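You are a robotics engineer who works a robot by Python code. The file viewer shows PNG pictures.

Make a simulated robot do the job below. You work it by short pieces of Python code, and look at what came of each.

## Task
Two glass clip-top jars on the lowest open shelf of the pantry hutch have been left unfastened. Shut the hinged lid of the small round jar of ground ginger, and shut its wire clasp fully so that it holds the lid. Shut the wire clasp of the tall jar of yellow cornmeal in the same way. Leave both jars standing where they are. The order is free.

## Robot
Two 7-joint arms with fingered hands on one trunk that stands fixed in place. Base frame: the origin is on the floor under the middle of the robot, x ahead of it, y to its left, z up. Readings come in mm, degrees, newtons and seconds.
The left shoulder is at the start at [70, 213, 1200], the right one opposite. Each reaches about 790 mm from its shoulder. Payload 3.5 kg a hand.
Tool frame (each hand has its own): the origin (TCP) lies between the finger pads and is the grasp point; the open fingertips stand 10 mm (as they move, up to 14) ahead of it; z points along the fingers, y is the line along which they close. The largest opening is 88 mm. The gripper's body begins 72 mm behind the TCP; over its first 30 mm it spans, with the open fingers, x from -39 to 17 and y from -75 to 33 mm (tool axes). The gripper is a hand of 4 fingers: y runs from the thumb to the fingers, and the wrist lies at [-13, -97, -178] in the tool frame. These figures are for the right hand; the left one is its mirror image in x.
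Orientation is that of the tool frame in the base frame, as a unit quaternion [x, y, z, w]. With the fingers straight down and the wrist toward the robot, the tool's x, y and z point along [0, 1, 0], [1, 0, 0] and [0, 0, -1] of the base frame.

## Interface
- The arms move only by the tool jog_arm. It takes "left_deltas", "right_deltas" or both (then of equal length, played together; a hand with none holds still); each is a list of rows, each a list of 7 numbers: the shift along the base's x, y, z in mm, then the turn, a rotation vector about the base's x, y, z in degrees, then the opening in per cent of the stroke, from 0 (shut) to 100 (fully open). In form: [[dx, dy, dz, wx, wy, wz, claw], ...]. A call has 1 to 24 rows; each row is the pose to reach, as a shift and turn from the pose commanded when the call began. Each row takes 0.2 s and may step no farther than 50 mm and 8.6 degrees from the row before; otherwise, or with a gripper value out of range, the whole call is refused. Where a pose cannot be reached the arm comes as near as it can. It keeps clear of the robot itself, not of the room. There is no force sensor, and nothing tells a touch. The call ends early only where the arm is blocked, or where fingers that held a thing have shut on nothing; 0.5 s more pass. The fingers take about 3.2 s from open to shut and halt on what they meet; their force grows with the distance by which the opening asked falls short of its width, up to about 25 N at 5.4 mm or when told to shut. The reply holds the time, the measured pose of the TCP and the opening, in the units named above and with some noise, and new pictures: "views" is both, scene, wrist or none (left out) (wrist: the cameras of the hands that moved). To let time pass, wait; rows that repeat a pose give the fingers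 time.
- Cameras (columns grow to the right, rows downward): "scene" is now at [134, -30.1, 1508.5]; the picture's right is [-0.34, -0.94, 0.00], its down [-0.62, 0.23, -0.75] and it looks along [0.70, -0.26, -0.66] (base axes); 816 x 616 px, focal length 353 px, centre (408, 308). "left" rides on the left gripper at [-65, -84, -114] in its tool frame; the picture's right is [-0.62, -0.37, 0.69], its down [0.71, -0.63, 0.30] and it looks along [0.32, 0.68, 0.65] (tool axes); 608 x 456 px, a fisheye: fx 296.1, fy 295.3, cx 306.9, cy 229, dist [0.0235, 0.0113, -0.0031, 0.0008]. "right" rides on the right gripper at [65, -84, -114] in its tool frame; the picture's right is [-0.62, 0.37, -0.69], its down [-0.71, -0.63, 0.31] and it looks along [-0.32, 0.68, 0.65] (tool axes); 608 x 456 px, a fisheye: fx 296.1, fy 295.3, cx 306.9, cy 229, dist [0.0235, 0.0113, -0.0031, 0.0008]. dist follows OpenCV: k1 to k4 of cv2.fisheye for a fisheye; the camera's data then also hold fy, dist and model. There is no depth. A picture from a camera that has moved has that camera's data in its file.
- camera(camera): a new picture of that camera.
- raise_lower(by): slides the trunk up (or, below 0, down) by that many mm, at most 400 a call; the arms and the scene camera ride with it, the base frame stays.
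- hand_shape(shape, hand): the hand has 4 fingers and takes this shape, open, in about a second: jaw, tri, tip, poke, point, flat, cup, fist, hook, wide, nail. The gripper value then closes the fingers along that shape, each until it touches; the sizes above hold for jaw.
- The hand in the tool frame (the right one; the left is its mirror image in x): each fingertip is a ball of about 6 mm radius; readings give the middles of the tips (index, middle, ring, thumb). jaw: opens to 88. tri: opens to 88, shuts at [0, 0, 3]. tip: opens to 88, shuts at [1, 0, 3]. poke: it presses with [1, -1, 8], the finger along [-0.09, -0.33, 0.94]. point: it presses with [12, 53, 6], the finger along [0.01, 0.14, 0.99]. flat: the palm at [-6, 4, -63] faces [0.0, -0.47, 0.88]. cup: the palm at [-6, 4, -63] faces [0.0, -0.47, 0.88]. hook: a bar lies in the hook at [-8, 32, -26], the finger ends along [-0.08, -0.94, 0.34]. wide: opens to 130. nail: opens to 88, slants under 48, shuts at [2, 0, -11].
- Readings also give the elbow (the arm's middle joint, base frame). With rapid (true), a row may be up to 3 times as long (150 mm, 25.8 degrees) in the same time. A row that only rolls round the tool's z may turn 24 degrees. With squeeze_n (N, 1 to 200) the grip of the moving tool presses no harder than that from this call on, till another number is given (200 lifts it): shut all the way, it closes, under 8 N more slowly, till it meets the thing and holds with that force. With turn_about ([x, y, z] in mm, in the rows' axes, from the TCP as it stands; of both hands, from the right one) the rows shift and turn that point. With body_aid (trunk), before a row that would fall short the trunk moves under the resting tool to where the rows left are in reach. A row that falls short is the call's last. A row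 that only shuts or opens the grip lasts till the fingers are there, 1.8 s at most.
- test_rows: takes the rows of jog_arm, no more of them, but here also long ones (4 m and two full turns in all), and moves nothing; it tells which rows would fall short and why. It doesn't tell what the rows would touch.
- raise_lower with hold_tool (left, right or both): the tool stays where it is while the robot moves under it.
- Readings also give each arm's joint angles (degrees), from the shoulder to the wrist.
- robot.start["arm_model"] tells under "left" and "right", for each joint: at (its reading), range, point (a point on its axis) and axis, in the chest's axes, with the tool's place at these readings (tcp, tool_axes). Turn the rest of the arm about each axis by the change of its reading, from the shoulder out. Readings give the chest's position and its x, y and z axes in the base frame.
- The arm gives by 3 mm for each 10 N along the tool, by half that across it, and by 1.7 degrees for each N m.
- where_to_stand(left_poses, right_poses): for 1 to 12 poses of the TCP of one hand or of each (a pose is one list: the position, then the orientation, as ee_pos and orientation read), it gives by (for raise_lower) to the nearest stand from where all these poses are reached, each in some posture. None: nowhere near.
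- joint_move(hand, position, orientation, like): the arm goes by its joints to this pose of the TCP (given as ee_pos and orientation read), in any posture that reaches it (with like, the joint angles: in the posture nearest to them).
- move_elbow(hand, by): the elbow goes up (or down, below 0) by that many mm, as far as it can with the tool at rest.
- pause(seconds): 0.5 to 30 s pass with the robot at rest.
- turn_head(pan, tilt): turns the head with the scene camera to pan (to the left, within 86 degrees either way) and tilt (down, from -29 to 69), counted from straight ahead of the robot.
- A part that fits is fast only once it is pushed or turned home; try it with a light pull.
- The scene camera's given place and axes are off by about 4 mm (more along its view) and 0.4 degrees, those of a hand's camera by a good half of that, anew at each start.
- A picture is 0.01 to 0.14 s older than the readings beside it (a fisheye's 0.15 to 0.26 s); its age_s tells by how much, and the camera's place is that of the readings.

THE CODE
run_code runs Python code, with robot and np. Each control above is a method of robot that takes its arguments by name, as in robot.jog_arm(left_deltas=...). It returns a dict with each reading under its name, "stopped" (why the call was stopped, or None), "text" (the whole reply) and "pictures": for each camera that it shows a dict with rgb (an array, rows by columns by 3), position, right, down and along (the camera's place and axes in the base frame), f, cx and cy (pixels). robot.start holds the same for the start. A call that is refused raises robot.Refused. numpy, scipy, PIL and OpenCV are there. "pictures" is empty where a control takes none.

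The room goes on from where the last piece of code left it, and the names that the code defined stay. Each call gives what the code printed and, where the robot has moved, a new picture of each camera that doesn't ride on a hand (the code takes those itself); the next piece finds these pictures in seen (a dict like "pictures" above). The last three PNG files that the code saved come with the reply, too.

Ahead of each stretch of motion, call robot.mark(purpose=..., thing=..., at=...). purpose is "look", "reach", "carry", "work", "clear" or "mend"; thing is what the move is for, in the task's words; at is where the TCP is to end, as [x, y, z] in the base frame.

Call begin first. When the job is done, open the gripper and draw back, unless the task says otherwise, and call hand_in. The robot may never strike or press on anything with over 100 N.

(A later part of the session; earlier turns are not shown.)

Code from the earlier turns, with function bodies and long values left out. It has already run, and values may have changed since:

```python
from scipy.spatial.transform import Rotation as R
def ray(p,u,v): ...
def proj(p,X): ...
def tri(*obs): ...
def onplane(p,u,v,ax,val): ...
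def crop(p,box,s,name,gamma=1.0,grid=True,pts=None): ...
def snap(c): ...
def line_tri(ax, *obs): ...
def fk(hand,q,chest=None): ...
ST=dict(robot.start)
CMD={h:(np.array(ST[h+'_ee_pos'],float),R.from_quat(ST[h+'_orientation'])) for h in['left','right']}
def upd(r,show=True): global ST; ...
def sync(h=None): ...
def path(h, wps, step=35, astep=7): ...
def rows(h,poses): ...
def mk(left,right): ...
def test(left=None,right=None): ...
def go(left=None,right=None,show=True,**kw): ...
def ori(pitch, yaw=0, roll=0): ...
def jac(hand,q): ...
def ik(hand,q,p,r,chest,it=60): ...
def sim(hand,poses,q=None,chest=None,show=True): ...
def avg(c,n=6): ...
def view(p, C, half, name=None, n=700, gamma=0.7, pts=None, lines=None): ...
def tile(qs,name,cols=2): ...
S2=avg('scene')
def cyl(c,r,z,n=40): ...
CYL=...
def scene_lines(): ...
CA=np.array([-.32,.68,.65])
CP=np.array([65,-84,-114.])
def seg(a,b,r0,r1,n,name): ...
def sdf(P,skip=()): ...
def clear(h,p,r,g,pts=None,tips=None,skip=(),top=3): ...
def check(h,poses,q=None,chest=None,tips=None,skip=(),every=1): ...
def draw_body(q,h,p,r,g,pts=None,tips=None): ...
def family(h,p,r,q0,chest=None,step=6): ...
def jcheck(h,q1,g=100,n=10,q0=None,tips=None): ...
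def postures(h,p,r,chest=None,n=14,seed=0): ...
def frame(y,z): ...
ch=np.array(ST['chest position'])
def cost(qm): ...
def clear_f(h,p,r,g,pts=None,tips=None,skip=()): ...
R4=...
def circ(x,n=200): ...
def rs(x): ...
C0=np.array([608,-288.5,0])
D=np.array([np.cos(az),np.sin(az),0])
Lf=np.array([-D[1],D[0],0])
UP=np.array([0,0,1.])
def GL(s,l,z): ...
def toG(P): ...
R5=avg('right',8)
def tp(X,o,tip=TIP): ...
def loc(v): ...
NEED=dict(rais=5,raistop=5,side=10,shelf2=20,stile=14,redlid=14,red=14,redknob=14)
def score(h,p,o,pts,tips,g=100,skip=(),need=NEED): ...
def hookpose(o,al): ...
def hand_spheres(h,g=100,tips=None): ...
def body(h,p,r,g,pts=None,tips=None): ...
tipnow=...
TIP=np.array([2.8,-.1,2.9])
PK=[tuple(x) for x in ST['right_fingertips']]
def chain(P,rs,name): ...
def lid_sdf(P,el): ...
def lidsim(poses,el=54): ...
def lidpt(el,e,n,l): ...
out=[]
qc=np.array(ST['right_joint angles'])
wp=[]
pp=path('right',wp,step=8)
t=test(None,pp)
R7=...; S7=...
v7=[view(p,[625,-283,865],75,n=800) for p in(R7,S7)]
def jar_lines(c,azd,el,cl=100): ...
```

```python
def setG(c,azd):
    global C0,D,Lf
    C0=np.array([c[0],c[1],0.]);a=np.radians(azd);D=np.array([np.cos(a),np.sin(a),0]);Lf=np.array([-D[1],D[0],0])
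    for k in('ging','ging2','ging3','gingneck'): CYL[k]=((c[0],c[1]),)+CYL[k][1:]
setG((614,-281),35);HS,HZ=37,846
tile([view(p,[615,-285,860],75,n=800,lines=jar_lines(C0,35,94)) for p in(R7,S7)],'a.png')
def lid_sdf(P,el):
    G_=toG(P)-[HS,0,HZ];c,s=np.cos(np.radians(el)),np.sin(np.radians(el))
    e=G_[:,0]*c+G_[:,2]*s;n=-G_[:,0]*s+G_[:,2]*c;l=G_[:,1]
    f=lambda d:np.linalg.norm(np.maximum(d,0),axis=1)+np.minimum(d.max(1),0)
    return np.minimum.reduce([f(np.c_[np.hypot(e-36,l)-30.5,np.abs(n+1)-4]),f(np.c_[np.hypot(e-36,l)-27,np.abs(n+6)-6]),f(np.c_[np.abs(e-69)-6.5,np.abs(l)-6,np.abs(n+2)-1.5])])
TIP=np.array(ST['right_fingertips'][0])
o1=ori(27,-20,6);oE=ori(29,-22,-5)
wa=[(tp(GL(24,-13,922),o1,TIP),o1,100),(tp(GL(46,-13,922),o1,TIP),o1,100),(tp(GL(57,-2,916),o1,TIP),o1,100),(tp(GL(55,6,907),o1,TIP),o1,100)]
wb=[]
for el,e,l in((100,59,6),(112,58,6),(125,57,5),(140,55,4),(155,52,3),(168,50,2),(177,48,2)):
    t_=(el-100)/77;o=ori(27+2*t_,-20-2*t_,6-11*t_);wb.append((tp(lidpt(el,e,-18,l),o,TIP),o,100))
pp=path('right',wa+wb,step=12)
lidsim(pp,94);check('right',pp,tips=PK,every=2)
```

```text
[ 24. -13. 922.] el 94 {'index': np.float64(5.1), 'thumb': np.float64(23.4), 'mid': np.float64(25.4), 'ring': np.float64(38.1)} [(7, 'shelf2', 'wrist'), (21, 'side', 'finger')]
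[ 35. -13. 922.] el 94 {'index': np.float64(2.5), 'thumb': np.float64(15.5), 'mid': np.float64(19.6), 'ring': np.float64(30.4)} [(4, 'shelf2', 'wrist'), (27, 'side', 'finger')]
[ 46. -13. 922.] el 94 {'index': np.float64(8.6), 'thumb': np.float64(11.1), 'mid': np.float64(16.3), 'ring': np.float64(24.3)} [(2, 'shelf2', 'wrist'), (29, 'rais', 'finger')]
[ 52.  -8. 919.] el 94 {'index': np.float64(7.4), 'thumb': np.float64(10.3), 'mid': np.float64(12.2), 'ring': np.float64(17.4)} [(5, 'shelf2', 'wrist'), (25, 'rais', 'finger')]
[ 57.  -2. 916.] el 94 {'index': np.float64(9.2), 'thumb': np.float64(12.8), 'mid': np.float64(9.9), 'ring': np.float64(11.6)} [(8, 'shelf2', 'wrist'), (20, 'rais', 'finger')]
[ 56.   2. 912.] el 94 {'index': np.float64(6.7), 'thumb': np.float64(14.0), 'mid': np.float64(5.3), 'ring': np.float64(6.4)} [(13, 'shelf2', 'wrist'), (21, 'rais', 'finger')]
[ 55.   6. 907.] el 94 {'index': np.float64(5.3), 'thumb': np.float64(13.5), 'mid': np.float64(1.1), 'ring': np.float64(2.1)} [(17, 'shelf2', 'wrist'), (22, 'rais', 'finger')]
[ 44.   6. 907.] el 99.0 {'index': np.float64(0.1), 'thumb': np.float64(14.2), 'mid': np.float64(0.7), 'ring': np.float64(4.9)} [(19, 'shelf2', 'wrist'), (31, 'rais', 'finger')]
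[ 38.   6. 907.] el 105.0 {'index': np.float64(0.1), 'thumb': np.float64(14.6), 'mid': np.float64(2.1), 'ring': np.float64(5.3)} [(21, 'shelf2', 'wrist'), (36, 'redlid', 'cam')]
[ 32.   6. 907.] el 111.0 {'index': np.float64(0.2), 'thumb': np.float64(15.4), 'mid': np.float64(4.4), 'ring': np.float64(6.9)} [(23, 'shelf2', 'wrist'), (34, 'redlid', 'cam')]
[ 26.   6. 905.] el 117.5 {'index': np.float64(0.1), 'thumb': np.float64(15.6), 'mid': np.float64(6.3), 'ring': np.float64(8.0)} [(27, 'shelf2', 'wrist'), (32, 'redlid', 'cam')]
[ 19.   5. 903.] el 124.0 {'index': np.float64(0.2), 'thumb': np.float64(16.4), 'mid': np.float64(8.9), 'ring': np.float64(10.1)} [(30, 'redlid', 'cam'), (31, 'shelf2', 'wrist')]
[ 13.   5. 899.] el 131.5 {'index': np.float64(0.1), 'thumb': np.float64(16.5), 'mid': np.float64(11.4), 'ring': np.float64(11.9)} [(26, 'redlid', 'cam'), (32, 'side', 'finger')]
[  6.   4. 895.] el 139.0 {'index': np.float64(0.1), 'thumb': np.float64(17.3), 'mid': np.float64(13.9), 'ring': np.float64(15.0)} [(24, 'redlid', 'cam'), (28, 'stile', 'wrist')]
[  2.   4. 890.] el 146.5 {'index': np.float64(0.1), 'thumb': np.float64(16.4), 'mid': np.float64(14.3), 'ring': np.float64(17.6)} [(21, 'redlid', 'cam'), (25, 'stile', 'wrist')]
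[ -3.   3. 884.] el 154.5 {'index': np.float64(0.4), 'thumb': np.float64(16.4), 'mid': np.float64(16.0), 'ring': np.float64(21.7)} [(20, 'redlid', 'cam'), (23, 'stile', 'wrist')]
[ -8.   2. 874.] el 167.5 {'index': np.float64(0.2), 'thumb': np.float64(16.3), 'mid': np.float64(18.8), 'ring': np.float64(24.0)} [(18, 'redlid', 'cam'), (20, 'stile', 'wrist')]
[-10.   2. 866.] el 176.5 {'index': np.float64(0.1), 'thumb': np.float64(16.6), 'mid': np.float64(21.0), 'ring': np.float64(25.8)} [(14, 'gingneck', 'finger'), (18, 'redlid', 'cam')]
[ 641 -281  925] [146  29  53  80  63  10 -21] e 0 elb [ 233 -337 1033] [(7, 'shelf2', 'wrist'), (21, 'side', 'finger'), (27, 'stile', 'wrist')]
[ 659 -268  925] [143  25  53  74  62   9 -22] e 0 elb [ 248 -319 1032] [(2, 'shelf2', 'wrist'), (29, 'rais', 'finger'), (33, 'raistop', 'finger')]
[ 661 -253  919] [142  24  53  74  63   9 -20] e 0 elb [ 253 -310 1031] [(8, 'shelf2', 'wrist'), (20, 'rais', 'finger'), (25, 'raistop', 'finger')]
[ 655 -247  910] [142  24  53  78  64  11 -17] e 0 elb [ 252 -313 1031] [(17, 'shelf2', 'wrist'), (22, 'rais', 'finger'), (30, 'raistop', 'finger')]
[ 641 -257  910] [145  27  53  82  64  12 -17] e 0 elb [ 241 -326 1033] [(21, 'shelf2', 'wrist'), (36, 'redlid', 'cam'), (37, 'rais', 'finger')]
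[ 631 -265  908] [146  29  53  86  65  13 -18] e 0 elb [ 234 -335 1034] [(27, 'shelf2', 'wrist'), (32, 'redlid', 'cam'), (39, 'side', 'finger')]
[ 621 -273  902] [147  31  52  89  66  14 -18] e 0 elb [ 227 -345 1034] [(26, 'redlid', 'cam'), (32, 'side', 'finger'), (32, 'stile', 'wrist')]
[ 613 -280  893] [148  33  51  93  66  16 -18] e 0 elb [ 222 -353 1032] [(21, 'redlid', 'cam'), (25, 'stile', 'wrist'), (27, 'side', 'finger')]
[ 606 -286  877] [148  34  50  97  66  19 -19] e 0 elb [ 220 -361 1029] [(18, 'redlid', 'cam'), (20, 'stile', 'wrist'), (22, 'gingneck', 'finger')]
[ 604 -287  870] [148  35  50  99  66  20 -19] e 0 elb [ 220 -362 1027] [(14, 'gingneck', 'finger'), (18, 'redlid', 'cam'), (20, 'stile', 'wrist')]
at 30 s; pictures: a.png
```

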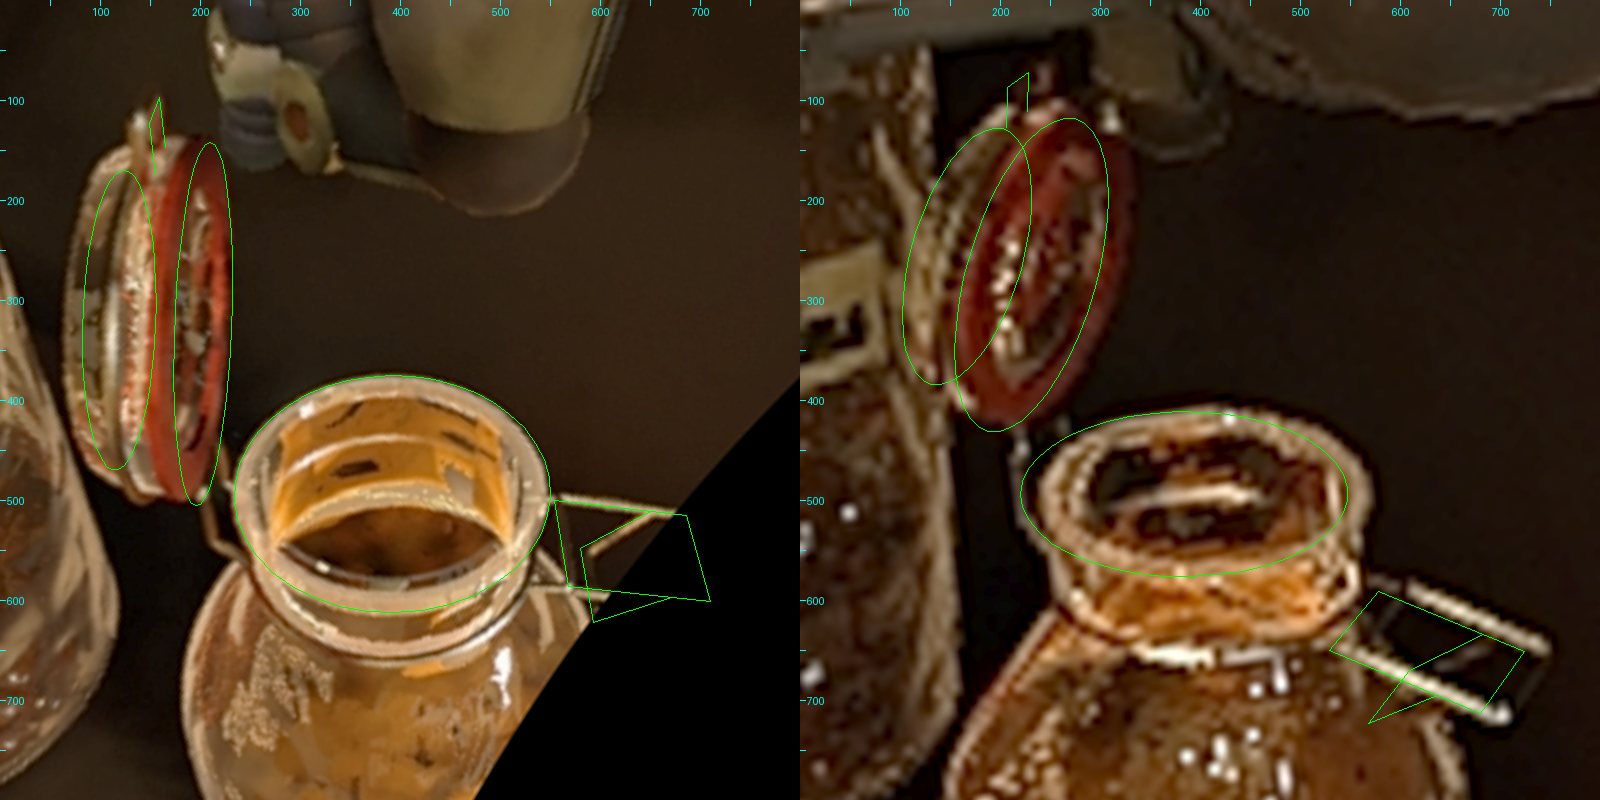

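```python
setG((614.5,-282),35);HS=39
o0=ori(35,-19,10);o1=ori(29,-20,6)
wa=[(tp(GL(26,-15,923),o0,TIP),o0,100),(tp(GL(48,-15,923),o0,TIP),o0,100),(tp(GL(60,-2,917),o1,TIP),ori(31,-20,7),100),(tp(GL(57,5,908),o1,TIP),o1,100)]
pp=path('right',wa,step=12)
lidsim(pp,94);check('right',pp,tips=PK);t=test(None,pp)
o_=sim('right',pp,show=False)
mc=min(clear_f('right',p,r_,g,x[2],PK) for (p,r_,g),x in zip(pp,o_));print(mc)
if 'fall short:' not in t['text'] and mc>10:
    robot.mark(purpose='mend',thing='hinged lid of the ginger jar',at=pp[-1][0].round().tolist())
    r=go(right=pp,show=False);print(ST['right_fingertips'],toG(tipnow()))
    R8=avg('right',4);S8=avg('scene',4)
    tile([view(p,[625,-283,870],75,n=800,pts=[tipnow()],lines=[cyl(C0,31,842)]) for p in(R8,S8)],'b.png')
```

```text
[ 23. -12. 917.] el 94 {'index': np.float64(4.5), 'thumb': np.float64(23.6), 'mid': np.float64(24.3), 'ring': np.float64(37.9)} [(19, 'side', 'finger'), (25, 'stile', 'wrist')]
[ 26. -15. 923.] el 94 {'index': np.float64(6.9), 'thumb': np.float64(23.1), 'mid': np.float64(27.2), 'ring': np.float64(39.5)} [(18, 'side', 'finger'), (24, 'stile', 'wrist')]
[ 37. -15. 923.] el 94 {'index': np.float64(4.7), 'thumb': np.float64(14.2), 'mid': np.float64(20.2), 'ring': np.float64(31.2)} [(25, 'side', 'finger'), (31, 'shelf2', 'wrist')]
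[ 48. -15. 923.] el 94 {'index': np.float64(9.7), 'thumb': np.float64(8.3), 'mid': np.float64(15.1), 'ring': np.float64(23.9)} [(28, 'shelf2', 'wrist'), (29, 'rais', 'finger')]
[ 54.  -9. 920.] el 94 {'index': np.float64(8.9), 'thumb': np.float64(8.7), 'mid': np.float64(11.6), 'ring': np.float64(16.7)} [(23, 'rais', 'finger'), (24, 'shelf2', 'wrist')]
[ 60.  -2. 917.] el 94 {'index': np.float64(10.7), 'thumb': np.float64(13.0), 'mid': np.float64(9.5), 'ring': np.float64(11.3)} [(19, 'rais', 'finger'), (19, 'shelf2', 'wrist')]
[ 57.   5. 908.] el 94 {'index': np.float64(5.3), 'thumb': np.float64(13.1), 'mid': np.float64(1.5), 'ring': np.float64(3.0)} [(21, 'rais', 'finger'), (22, 'shelf2', 'wrist')]
[ 640 -281  920] [146  33  53  87  61  18 -15] e 0 elb [ 228 -353 1028] [(19, 'side', 'finger'), (25, 'stile', 'wrist'), (31, 'shelf2', 'wrist')]
[ 643 -282  926] [146  34  52  89  59  21 -15] e 0 elb [ 226 -358 1026] [(18, 'side', 'finger'), (24, 'stile', 'wrist'), (35, 'shelf2', 'wrist')]
[ 652 -276  926] [145  32  52  86  59  20 -15] e 0 elb [ 233 -349 1026] [(25, 'side', 'finger'), (31, 'shelf2', 'wrist'), (32, 'stile', 'wrist')]
[ 661 -270  926] [144  30  52  84  58  20 -16] e 0 elb [ 240 -340 1026] [(28, 'shelf2', 'wrist'), (29, 'rais', 'finger'), (31, 'side', 'finger')]
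[ 663 -261  923] [143  27  53  81  60  17 -16] e 0 elb [ 246 -328 1028] [(23, 'rais', 'finger'), (24, 'shelf2', 'wrist'), (29, 'raistop', 'finger')]
[ 664 -252  920] [142  25  53  78  61  15 -17] e 0 elb [ 252 -316 1030] [(19, 'rais', 'finger'), (19, 'shelf2', 'wrist'), (24, 'raistop', 'finger')]
[ 658 -248  911] [142  25  53  79  63  13 -17] e 0 elb [ 252 -315 1030] [(21, 'rais', 'finger'), (22, 'shelf2', 'wrist'), (28, 'raistop', 'finger')]
every row is in reach
right fingertips at the last pose, as now bent (base frame): [[657.0, -245.0, 908.0], [633.0, -249.0, 942.0], [622.0, -259.0, 946.0], [640.0, -238.0, 940.0]]
18.44963139087423
right err [ 0.41  0.56 -0.76] ang [ 0.14 -0.26 -0.34]
[[2.6, -1.9, 2.4], [-7.9, -3.0, -39.2], [-20.6, -6.0, -46.5], [4.8, -2.5, -34.7]] [ 57.68   5.21 907.25]
at 33 s; pictures: scene, b.png
```

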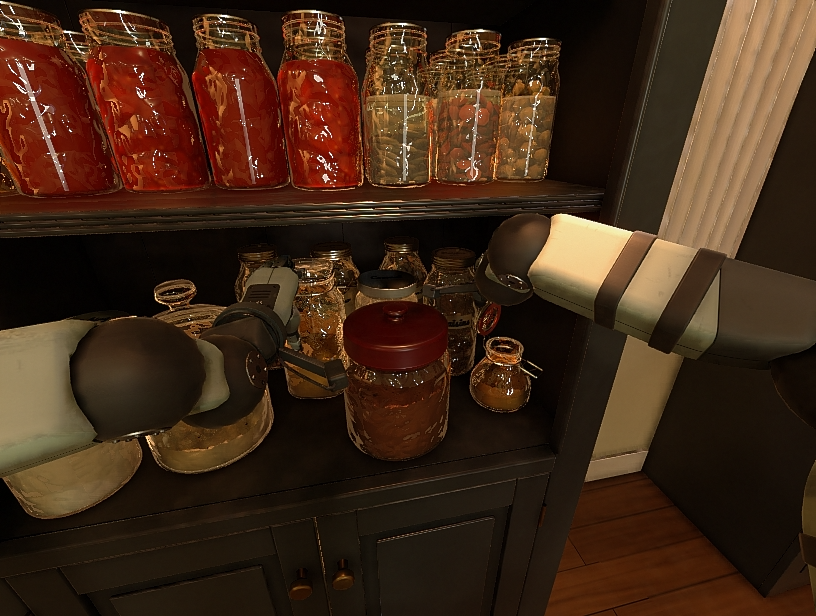

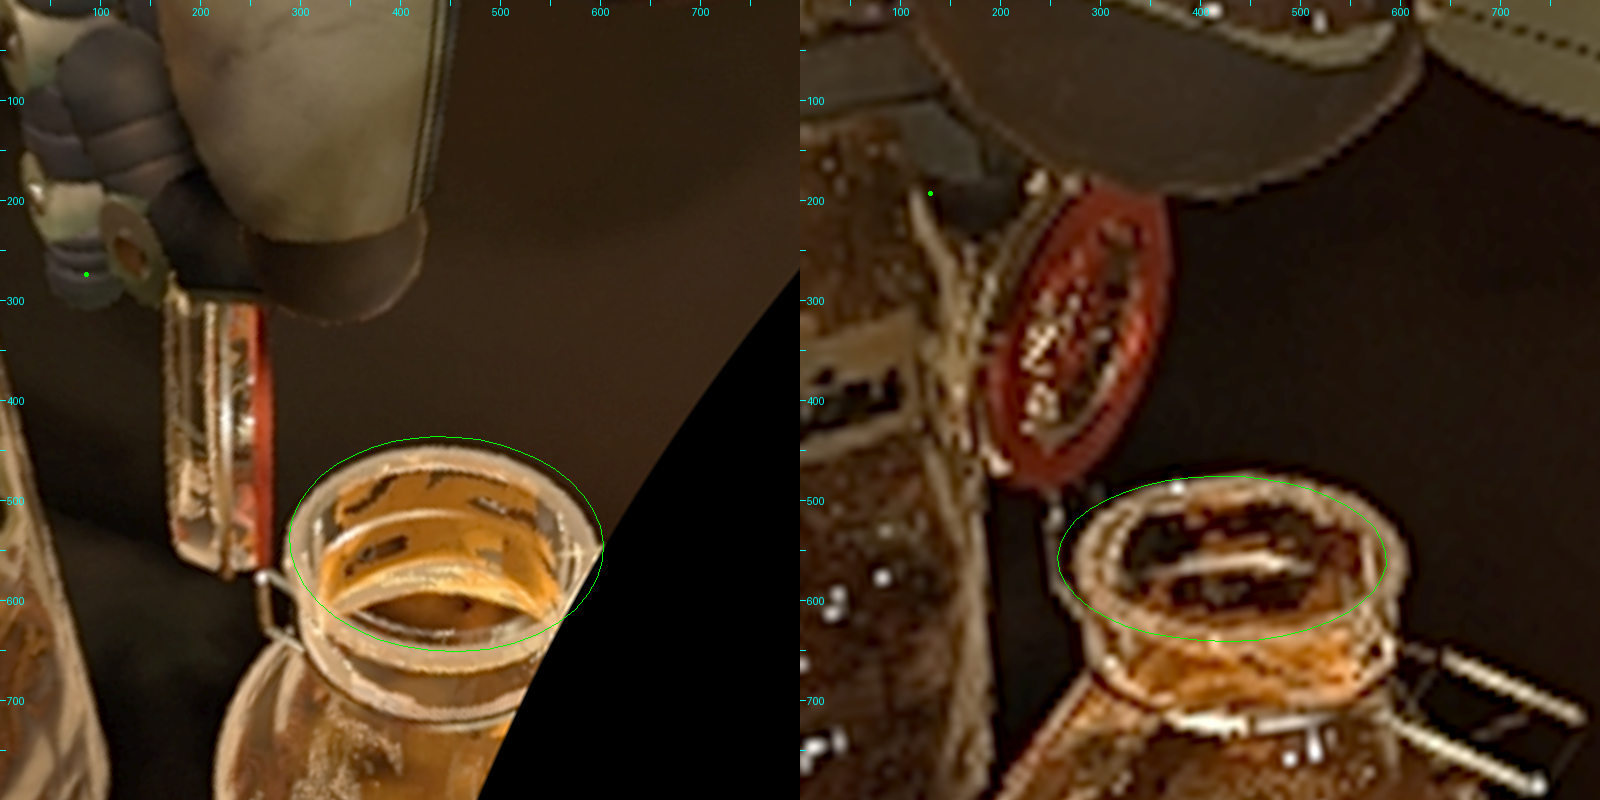

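```python
HS,HZ=36,844
wb=[]
for el,e,l in((100,60,5),(112,58,4),(125,56,3),(140,54,2),(155,52,1),(166,50,1),(174,49,1)):
    t_=(el-100)/74;o=ori(29,-20-2*t_,6-11*t_);wb.append((tp(lidpt(el,e,-23.5,l),o,TIP),o,100))
pp=path('right',wb,step=9);t=test(None,pp)
if 'fall short:' not in t['text']:
    robot.mark(purpose='work',thing='hinged lid of the ginger jar',at=pp[-1][0].round().tolist())
    r=go(right=pp,show=False);print(ST['right_fingertips'],toG(tipnow()))
    R9=avg('right',6);S9=avg('scene',6)
    crop(R9,(0,0,608,456),2,'a.png',.7,pts=[tipnow()])
    v9=[view(p,[605,-288,845],65,n=800,pts=[tipnow()],lines=[cyl(C0,31,841)]) for p in(R9,S9)];tile(v9,'b.png')
```

```text
every row is in reach
right fingertips at the last pose, as now bent (base frame): [[604.0, -287.0, 873.0], [582.0, -286.0, 909.0], [573.0, -296.0, 915.0], [589.0, -275.0, 904.0]]
right err [-1.08  1.26 -0.01] ang [-0.24 -0.21  0.16]
[[2.6, -1.9, 2.4], [-7.9, -3.0, -39.2], [-20.6, -6.0, -46.5], [4.8, -2.5, -34.7]] [-10.44   2.63 872.47]
at 36 s; pictures: scene, a.png, b.png
```

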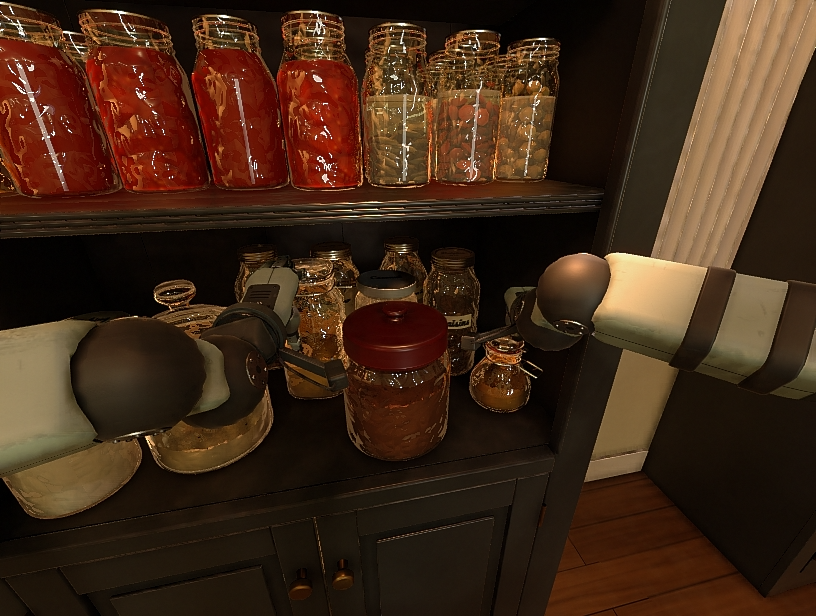

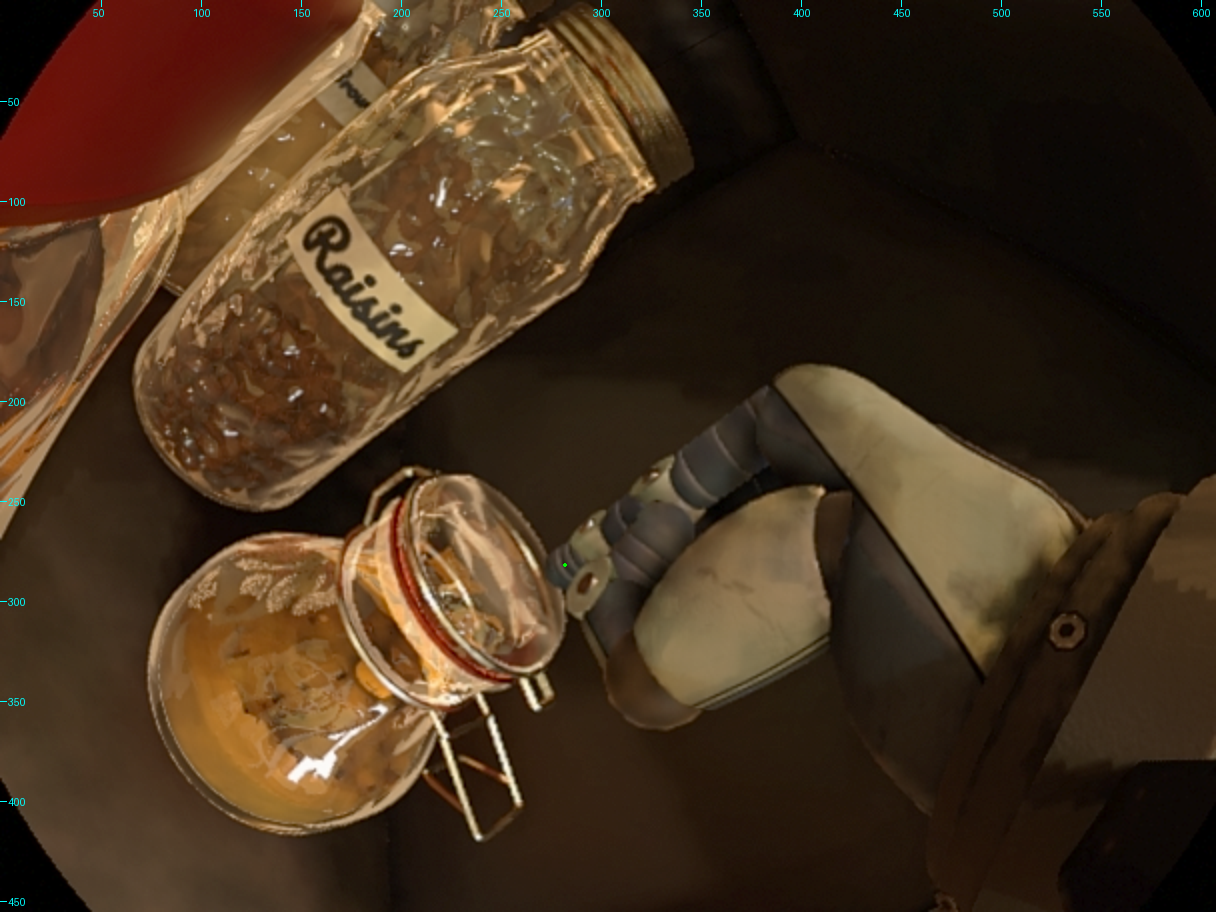

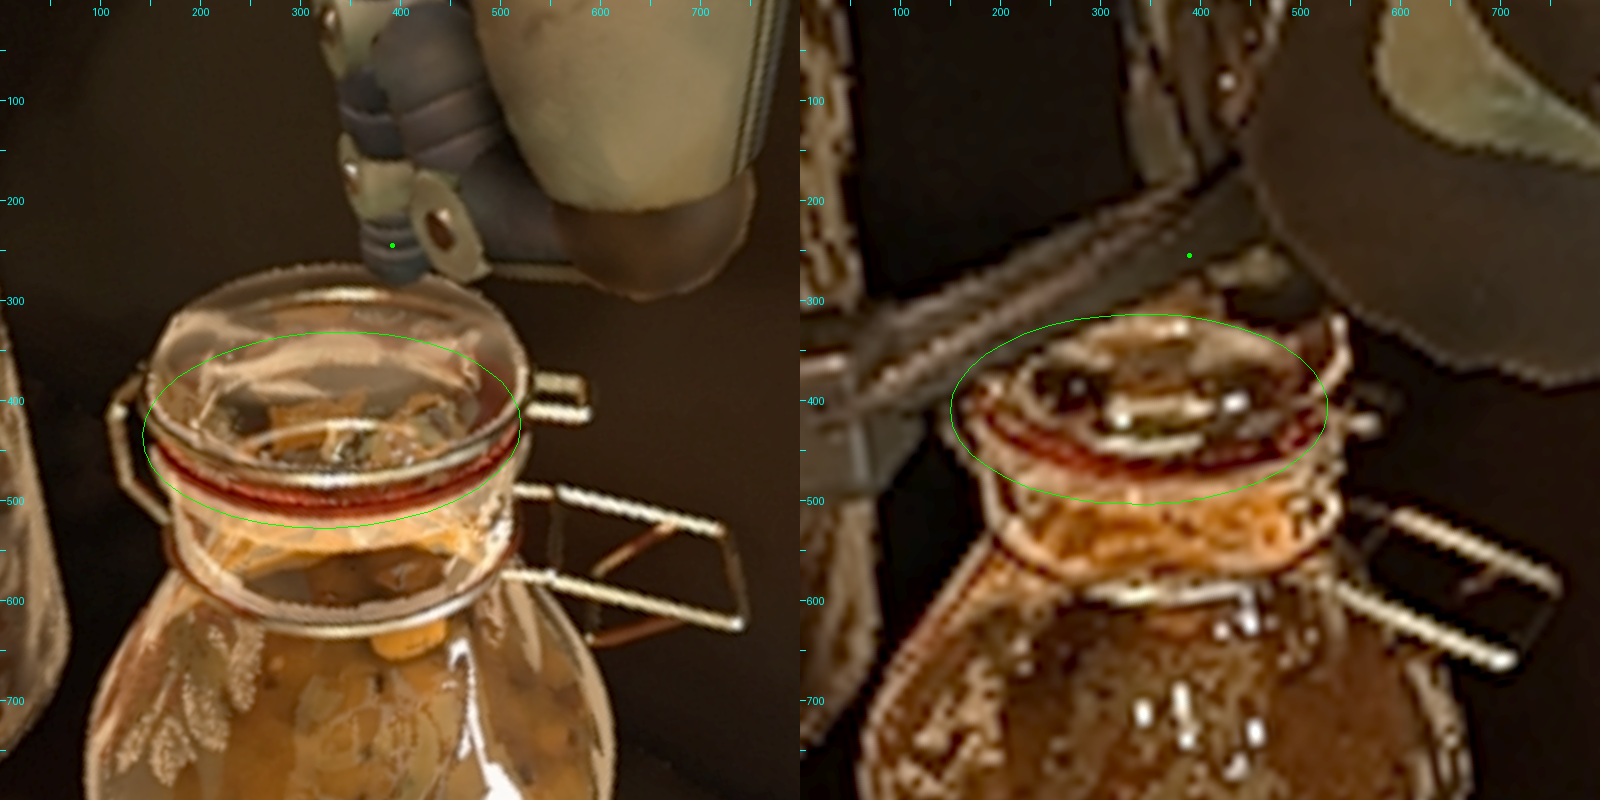

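```python
v9=[view(p,[605,-288,845],65,n=800) for p in(R9,S9)]
for nm,o in dict(neartip=((v9[0],740,626),(v9[1],708,662)),fartip=((v9[0],727,530),(v9[1],760,586)),farbase=((v9[0],555,492),(v9[1],597,513)),nearbase=((v9[0],555,577),(v9[1],538,592)),catch=((v9[0],586,414),(v9[1],570,424))).items():
    X,e=tri(*o);print(nm,X,e,toG(X))
for nm,u,vv,z in(('neartip',740,626,817),('fartip',727,530,817),('farbase',555,492,822.3),('nearbase',555,577,822.3),('catchnear',586,414,848),('catchfar',582,381,848),('neckwire',341,545,822.3)):
    X=onplane(v9[0],u,vv,2,z);print(nm,X,toG(X))
view(R9,[605,-288,840],55,'a.png',n=1200,lines=[cyl(C0,30,848.5),cyl(C0,26,858),cyl(C0,30,822)],gamma=.8);
```

```text
neartip [ 552.3  -313.19  814.12] [1.7, 1.7] [-68.84  10.13 814.12]
fartip [ 565.   -332.47  815.65] [1.1, 1.1] [-69.5  -12.95 815.65]
farbase [ 593.51 -318.94  818.1 ] [1.6, 1.6] [-38.38 -18.22 818.1 ]
nearbase [ 578.75 -298.04  818.09] [1.1, 1.1] [-38.49   7.37 818.09]
catch [ 580.58 -304.94  846.32] [1.4, 1.4] [-40.94   0.67 846.32]
neartip [ 550.35 -307.42  817.  ] [-67.13  15.97 817.  ]
fartip [ 563.54 -328.89  817.  ] [-68.64  -9.18 817.  ]
farbase [ 588.84 -311.42  822.3 ] [-37.89  -9.38 822.3 ]
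nearbase [ 575.29 -292.07  822.3 ] [-37.9   14.24 822.3 ]
catchnear [ 577.59 -300.22  848.  ] [-40.68   6.24 848.  ]
catchfar [ 583.9  -308.58  848.  ] [-40.31  -4.22 848.  ]
neckwire [ 606.26 -274.85  822.3 ] [ -2.65  10.58 822.3 ]
at 36 s; pictures: a.png
```

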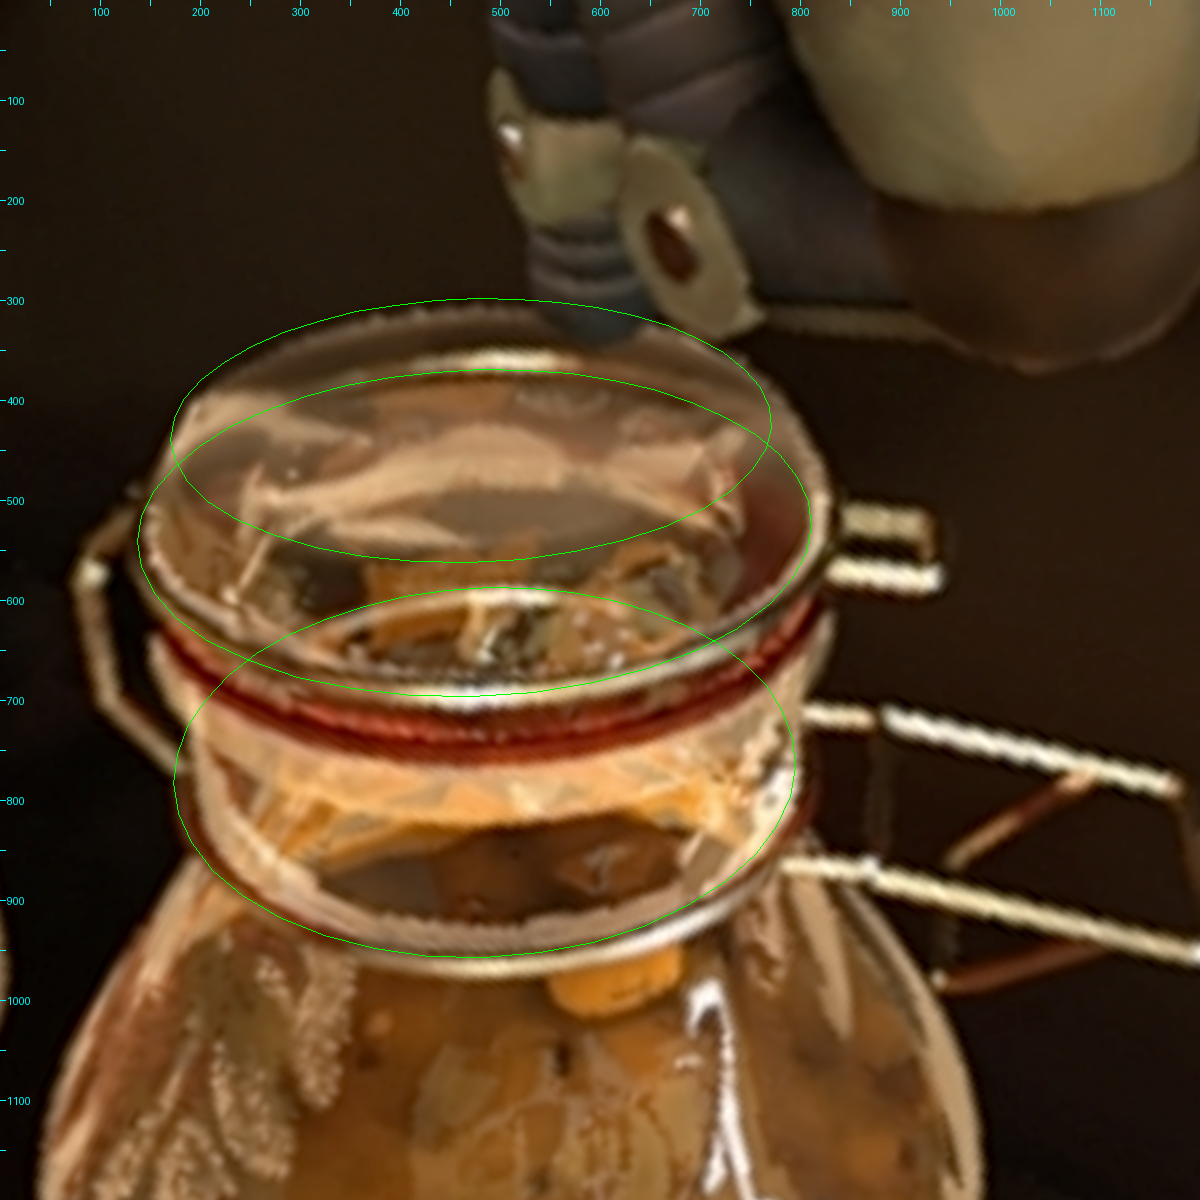

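```python
setG((613.4,-282.8),35)
cam_t=dict(R4);cam_t.update(position=CP,right=np.array([-.62,.37,-.69]),down=np.array([-.71,-.63,.31]),along=CA)
for nm,u,vv,xx in(('mcp',325,330,0),('ipdisc',257,347,7),('tip',240,368,0),('idx dip',320,212,11),('idx pip',343,205,13)): print(nm,onplane(cam_t,u,vv,0,xx))
print(proj(cam_t,[0,-49.8,.9]),proj(cam_t,[5.7,48.4,2.2]))
CYL['gingneck']=((613.4,-282.8),31.5,812,858)
def opinch(tau,phi):
    t,f=np.radians([tau,phi]);y=np.cos(t)*D+np.sin(t)*UP
    return frame(y,-np.sin(f)*Lf-np.cos(f)*(UP*np.cos(t)-D*np.sin(t)))
TH=np.array([-.4,-49.8,.9])
qc=np.array(ST['right_joint angles'])
for tau,phi,T in((42,50,(-65,3,803)),(42,60,(-65,3,803)),(42,70,(-65,3,804)),(42,60,(-68,25,803)),(20,55,(-63,3,833)),(0,50,(-50,3,846)),(0,60,(-50,3,846)),(0,70,(-50,3,846))):
    o=opinch(tau,phi);p=tp(GL(*T),o,TH);q,e,pts=ik('right',qc,p,o,ch,200)
    print(tau,phi,np.round(q),round(e,1),pts[3].round(),round(np.degrees((o*CMD['right'][1].inv()).magnitude())),clear('right',p,o,100,pts,top=6))
```

```text
mcp [  0.   -33.03 -37.88]
ipdisc [  7.   -44.63 -11.14]
tip [  0.   -51.67   5.69]
idx dip [11.   45.08 -8.03]
idx pip [ 13.    35.53 -30.93]
[246.54 366.7 ] [315.84 220.54]
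42 50 [151.  59.  27. 124.   3.  51. -95.] 0.0 [ 169. -457.  953.] 46 [(-6, 'stile', 'wrist'), (2, 'gingneck', 'finger'), (15, 'ging', 'thumb'), (15, 'ging2', 'thumb'), (18, 'side', 'thumb'), (23, 'ging3', 'thumb')]
42 60 [155.  36.  12. 124.   1.  65. -77.] 0.1 [ 196. -379. 1030.] 49 [(1, 'gingneck', 'finger'), (11, 'stile', 'wrist'), (15, 'ging', 'thumb'), (15, 'ging2', 'thumb'), (18, 'side', 'thumb'), (23, 'floor', 'cam')]
42 70 [144.  27.  29. 121.  59.  75. -30.] 0.0 [ 247. -334. 1024.] 54 [(1, 'floor', 'cam'), (2, 'gingneck', 'finger'), (15, 'ging2', 'thumb'), (16, 'ging', 'thumb'), (17, 'side', 'thumb'), (23, 'ging3', 'thumb')]
42 60 [155.  34.  17. 128.  16.  68. -64.] 0.0 [ 196. -371. 1036.] 49 [(1, 'gingneck', 'finger'), (20, 'ging', 'thumb'), (22, 'ging2', 'thumb'), (30, 'ging3', 'thumb'), (30, 'stile', 'wrist'), (32, 'floor', 'cam')]
20 55 [152.  44.  38. 115.  40.  35. -78.] 0.0 [ 192. -402. 1012.] 55 [(-2, 'gingneck', 'finger'), (19, 'side', 'thumb'), (19, 'stile', 'wrist'), (28, 'ging3', 'thumb'), (31, 'ging2', 'thumb'), (42, 'ging', 'thumb')]
0 50 [149.  32.  41.  98.  50.   9. -83.] 0.0 [ 219. -351. 1035.] 65 [(7, 'gingneck', 'thumb'), (26, 'ging3', 'finger'), (26, 'side', 'thumb'), (31, 'rais', 'finger'), (35, 'ging2', 'finger'), (39, 'stile', 'wrist')]
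0 60 [150.  29.  39. 103.  50.  20. -82.] 0.1 [ 221. -340. 1040.] 69 [(8, 'gingneck', 'thumb'), (26, 'ging3', 'finger'), (26, 'side', 'thumb'), (32, 'rais', 'finger'), (35, 'ging2', 'finger'), (37, 'red', 'palm')]
0 70 [149.  26.  36. 108.  51.  31. -81.] 0.0 [ 228. -325. 1044.] 75 [(8, 'gingneck', 'thumb'), (26, 'ging3', 'finger'), (26, 'side', 'thumb'), (33, 'rais', 'finger'), (33, 'red', 'palm'), (35, 'ging2', 'finger')]
at 36 s; pictures: none, as the robot has not moved
```

```python
def opinch(tau,phi,psi=0):
    t,f=np.radians([tau,phi]);y=np.cos(t)*D+np.sin(t)*UP
    return R.from_euler('z',psi,degrees=True)*frame(y,-np.sin(f)*Lf-np.cos(f)*(UP*np.cos(t)-D*np.sin(t)))
TD=np.array([0,-.4,.917]);out=[]
for tau in(38,42,46,50):
  for phi in(56,60,64,68,72,76,80):
    for psi in(-20,-12,-6,0,6,12):
        o=opinch(tau,phi,psi);p=tp(GL(-66,3,801),o,TH)
        sc=score('right',p,o,None,None,need=dict(NEED,floor=4,gingneck=3,stile=11))
        if sc<0: continue
        q,e,pts=ik('right',[150,30,25,122,40,65,-50],p,o,ch,200)
        if e<1: out.append((toG(C0+o.apply(TD)),(tau,phi,psi),np.round(q),clear('right',p,o,100,pts,top=4)))
out.sort(key=lambda x:-x[0][2])
for x in out[:16]: print(*x)
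```

```text
[ 0.06 -0.85 -0.53] (46, 68, 6) [153.   7.  -6. 126.  -2.  76. -47.] [(5, 'gingneck', 'finger'), (6, 'floor', 'cam'), (12, 'stile', 'wrist'), (15, 'ging', 'thumb')]
[-0.12 -0.82 -0.56] (50, 64, -12) [101.  50.  91. 117.  78.  93. -54.] [(5, 'floor', 'cam'), (5, 'gingneck', 'finger'), (15, 'ging', 'thumb'), (16, 'ging2', 'thumb')]
[-0.04 -0.82 -0.56] (50, 64, -6) [134.  44.  46. 122.  57.  83. -44.] [(5, 'floor', 'cam'), (7, 'gingneck', 'finger'), (15, 'ging', 'thumb'), (16, 'ging2', 'thumb')]
[ 0.05 -0.82 -0.56] (50, 64, 0) [152.  23.  10. 125.  19.  78. -45.] [(7, 'floor', 'cam'), (10, 'gingneck', 'finger'), (15, 'ging', 'thumb'), (15, 'stile', 'wrist')]
[-0.07 -0.82 -0.57] (46, 64, -6) [136.  41.  45. 121.  62.  78. -40.] [(3, 'gingneck', 'finger'), (7, 'floor', 'cam'), (15, 'ging', 'thumb'), (16, 'ging2', 'thumb')]
[ 0.01 -0.82 -0.57] (46, 64, 0) [153.  23.  10. 125.  18.  74. -49.] [(5, 'gingneck', 'finger'), (10, 'floor', 'cam'), (15, 'ging', 'thumb'), (16, 'ging2', 'thumb')]
[-0.07 -0.8  -0.6 ] (50, 60, -12) [112.  49.  79. 118.  84.  86. -39.] [(7, 'gingneck', 'finger'), (11, 'floor', 'cam'), (15, 'ging', 'thumb'), (16, 'ging2', 'thumb')]
[ 0.01 -0.8  -0.6 ] (50, 60, -6) [147.  36.  27. 124.  40.  77. -43.] [(9, 'gingneck', 'finger'), (12, 'floor', 'cam'), (15, 'ging', 'thumb'), (15, 'stile', 'palm')]
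[-0.11 -0.79 -0.61] (46, 60, -12) [138.  25.  36. 117.  84.  68.  -4.] [(4, 'gingneck', 'finger'), (14, 'floor', 'cam'), (15, 'ging', 'thumb'), (16, 'ging2', 'thumb')]
[-0.03 -0.8  -0.61] (46, 60, -6) [148.  35.  27. 123.  41.  72. -44.] [(5, 'gingneck', 'finger'), (15, 'floor', 'cam'), (15, 'ging', 'thumb'), (16, 'ging2', 'thumb')]
[-0.13 -0.76 -0.64] (50, 56, -20) [141.   5.  20. 115.  84.  55.  22.] [(5, 'gingneck', 'finger'), (15, 'ging', 'thumb'), (16, 'ging2', 'thumb'), (17, 'side', 'thumb')]
[-0.03 -0.77 -0.64] (50, 56, -12) [135.  43.  48. 121.  65.  77. -35.] [(9, 'gingneck', 'finger'), (15, 'ging', 'thumb'), (16, 'ging2', 'thumb'), (16, 'stile', 'palm')]
[ 0.01 -0.77 -0.64] (46, 56, -6) [154.  31.  16. 124.  22.  68. -51.] [(5, 'gingneck', 'finger'), (12, 'stile', 'wrist'), (15, 'ging', 'thumb'), (16, 'ging2', 'thumb')]
[-0.07 -0.76 -0.64] (46, 56, -12) [140.  38.  42. 120.  64.  71. -32.] [(5, 'gingneck', 'finger'), (15, 'ging', 'thumb'), (16, 'ging2', 'thumb'), (17, 'side', 'thumb')]
at 36 s; pictures: none, as the robot has not moved
```

```python
oL=opinch(45,60,-2)
oc=CMD['right'][1];oM=R.from_rotvec((oL*oc.inv()).as_rotvec()*.5)*oc
p1=path('right',[(GL(-24,16,886),oM,100)],step=15)
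p12=path('right',[(GL(-24,16,886),oM,100),(tp(GL(-64,26,812),oL,TH),oL,100)],step=12)
check('right',p12);t=test(None,p12)
o_=sim('right',p12,show=False)
mc=min(clear_f('right',p,r_,g,x[2]) for (p,r_,g),x in list(zip(p12,o_))[len(p1)-1:]);print(mc)
if 'fall short:' not in t['text'] and mc>8:
    robot.mark(purpose='reach',thing='wire clasp of the ginger jar',at=tp(GL(-63,5,799),oL,TH).round().tolist())
    r=go(right=p1,show=False)
    if not r['stopped']:
        upd(robot.hand_shape(shape='jaw',hand='right'),False);print(ST['right_fingertips'])
        r=go(right=path('right',[(tp(GL(-64,26,812),oL,TH),oL,100)],step=10));print(ST['right_fingertips'],[toG(tipnow('right',i)) for i in range(4)])
    R10=avg('right',6);S10=avg('scene',6)
    crop(R10,(0,0,608,456),2,'a.png',.7,pts=[tipnow('right',3)])
    tile([view(p,GL(-40,0,825),55,n=800,pts=[tipnow('right',3)]) for p in(R10,S10)],'b.png')
```

```text
[ 600 -288  878] [149  35  49 102  65  25 -21] e 0 elb [ 214 -364 1030] [(16, 'gingneck', 'thumb'), (16, 'side', 'finger'), (22, 'stile', 'palm')]
[ 595 -286  881] [151  35  48 107  65  30 -22] e 0 elb [ 210 -366 1032] [(19, 'gingneck', 'thumb'), (22, 'side', 'finger'), (23, 'stile', 'palm')]
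[ 590 -285  883] [152  36  46 111  64  35 -23] e 0 elb [ 206 -368 1033] [(23, 'gingneck', 'thumb'), (25, 'stile', 'palm'), (28, 'side', 'finger')]
[ 585 -283  886] [152  36  45 115  64  40 -26] e 0 elb [ 203 -370 1034] [(27, 'gingneck', 'thumb'), (27, 'stile', 'palm'), (34, 'side', 'finger')]
[ 582 -282  876] [152  36  43 119  62  48 -27] e 0 elb [ 206 -372 1030] [(28, 'gingneck', 'thumb'), (29, 'stile', 'palm'), (36, 'ging3', 'thumb')]
[ 580 -281  867] [151  37  41 122  60  56 -30] e 0 elb [ 210 -374 1026] [(29, 'gingneck', 'thumb'), (30, 'ging3', 'thumb'), (31, 'stile', 'palm')]
[ 577 -280  857] [150  37  37 125  54  63 -36] e 0 elb [ 213 -377 1022] [(24, 'gingneck', 'finger'), (26, 'ging2', 'thumb'), (27, 'ging3', 'thumb')]
[ 575 -278  847] [152  34  27 127  39  70 -46] e 0 elb [ 210 -367 1031] [(14, 'gingneck', 'finger'), (21, 'ging2', 'thumb'), (25, 'ging', 'thumb')]
every row is in reach
right fingertips at the last pose, as now bent (base frame): [[575.0, -278.0, 844.0], [541.0, -264.0, 864.0], [530.0, -271.0, 872.0], [547.0, -256.0, 854.0]]
14.373536880007578
right err [-0.36  0.56 -0.9 ] ang [-0.22 -0.11  0.09]
[[5.3, 45.8, 1.8], [-8.9, 42.7, 3.3], [-22.9, 42.4, 1.8], [-0.5, -47.0, 1.2]]
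stopped: None
  time_s 39.5
  left_ee_pos [590.7, 38.7, 954.9]
  left_orientation [0.679, 0.586, 0.289, 0.334]
  left_width 87.6
  left_joint angles [145.8, 22.2, 65.7, 107.0, 51.5, 38.6, -15.4]
  left_elbow [240.7, 301.2, 1047.9]
  right_ee_pos [573.0, -277.1, 847.2]
  right_orientation [0.548, 0.613, 0.072, 0.565]
  right_width 82.2
  right_joint angles [152.7, 34.4, 27.2, 128.2, 39.8, 70.5, -45.5]
  right_elbow [205.6, -370.3, 1032.3]
  chest position [2.3, -0.2, 820.5]
right err [-2.    1.15 -0.09] ang [-0.11 -0.08  0.28]
[[4.7, 48.1, 3.2], [-9.0, 49.9, 2.8], [-23.0, 49.7, 0.7], [0.4, -50.8, 1.0]] [array([  8.17,  26.35, 877.21]), array([  0.72,  20.09, 887.02]), array([ -8.89,  15.21, 896.21]), array([-65.15,  28.15, 810.68])]
at 39 s; pictures: scene, a.png, b.png
```

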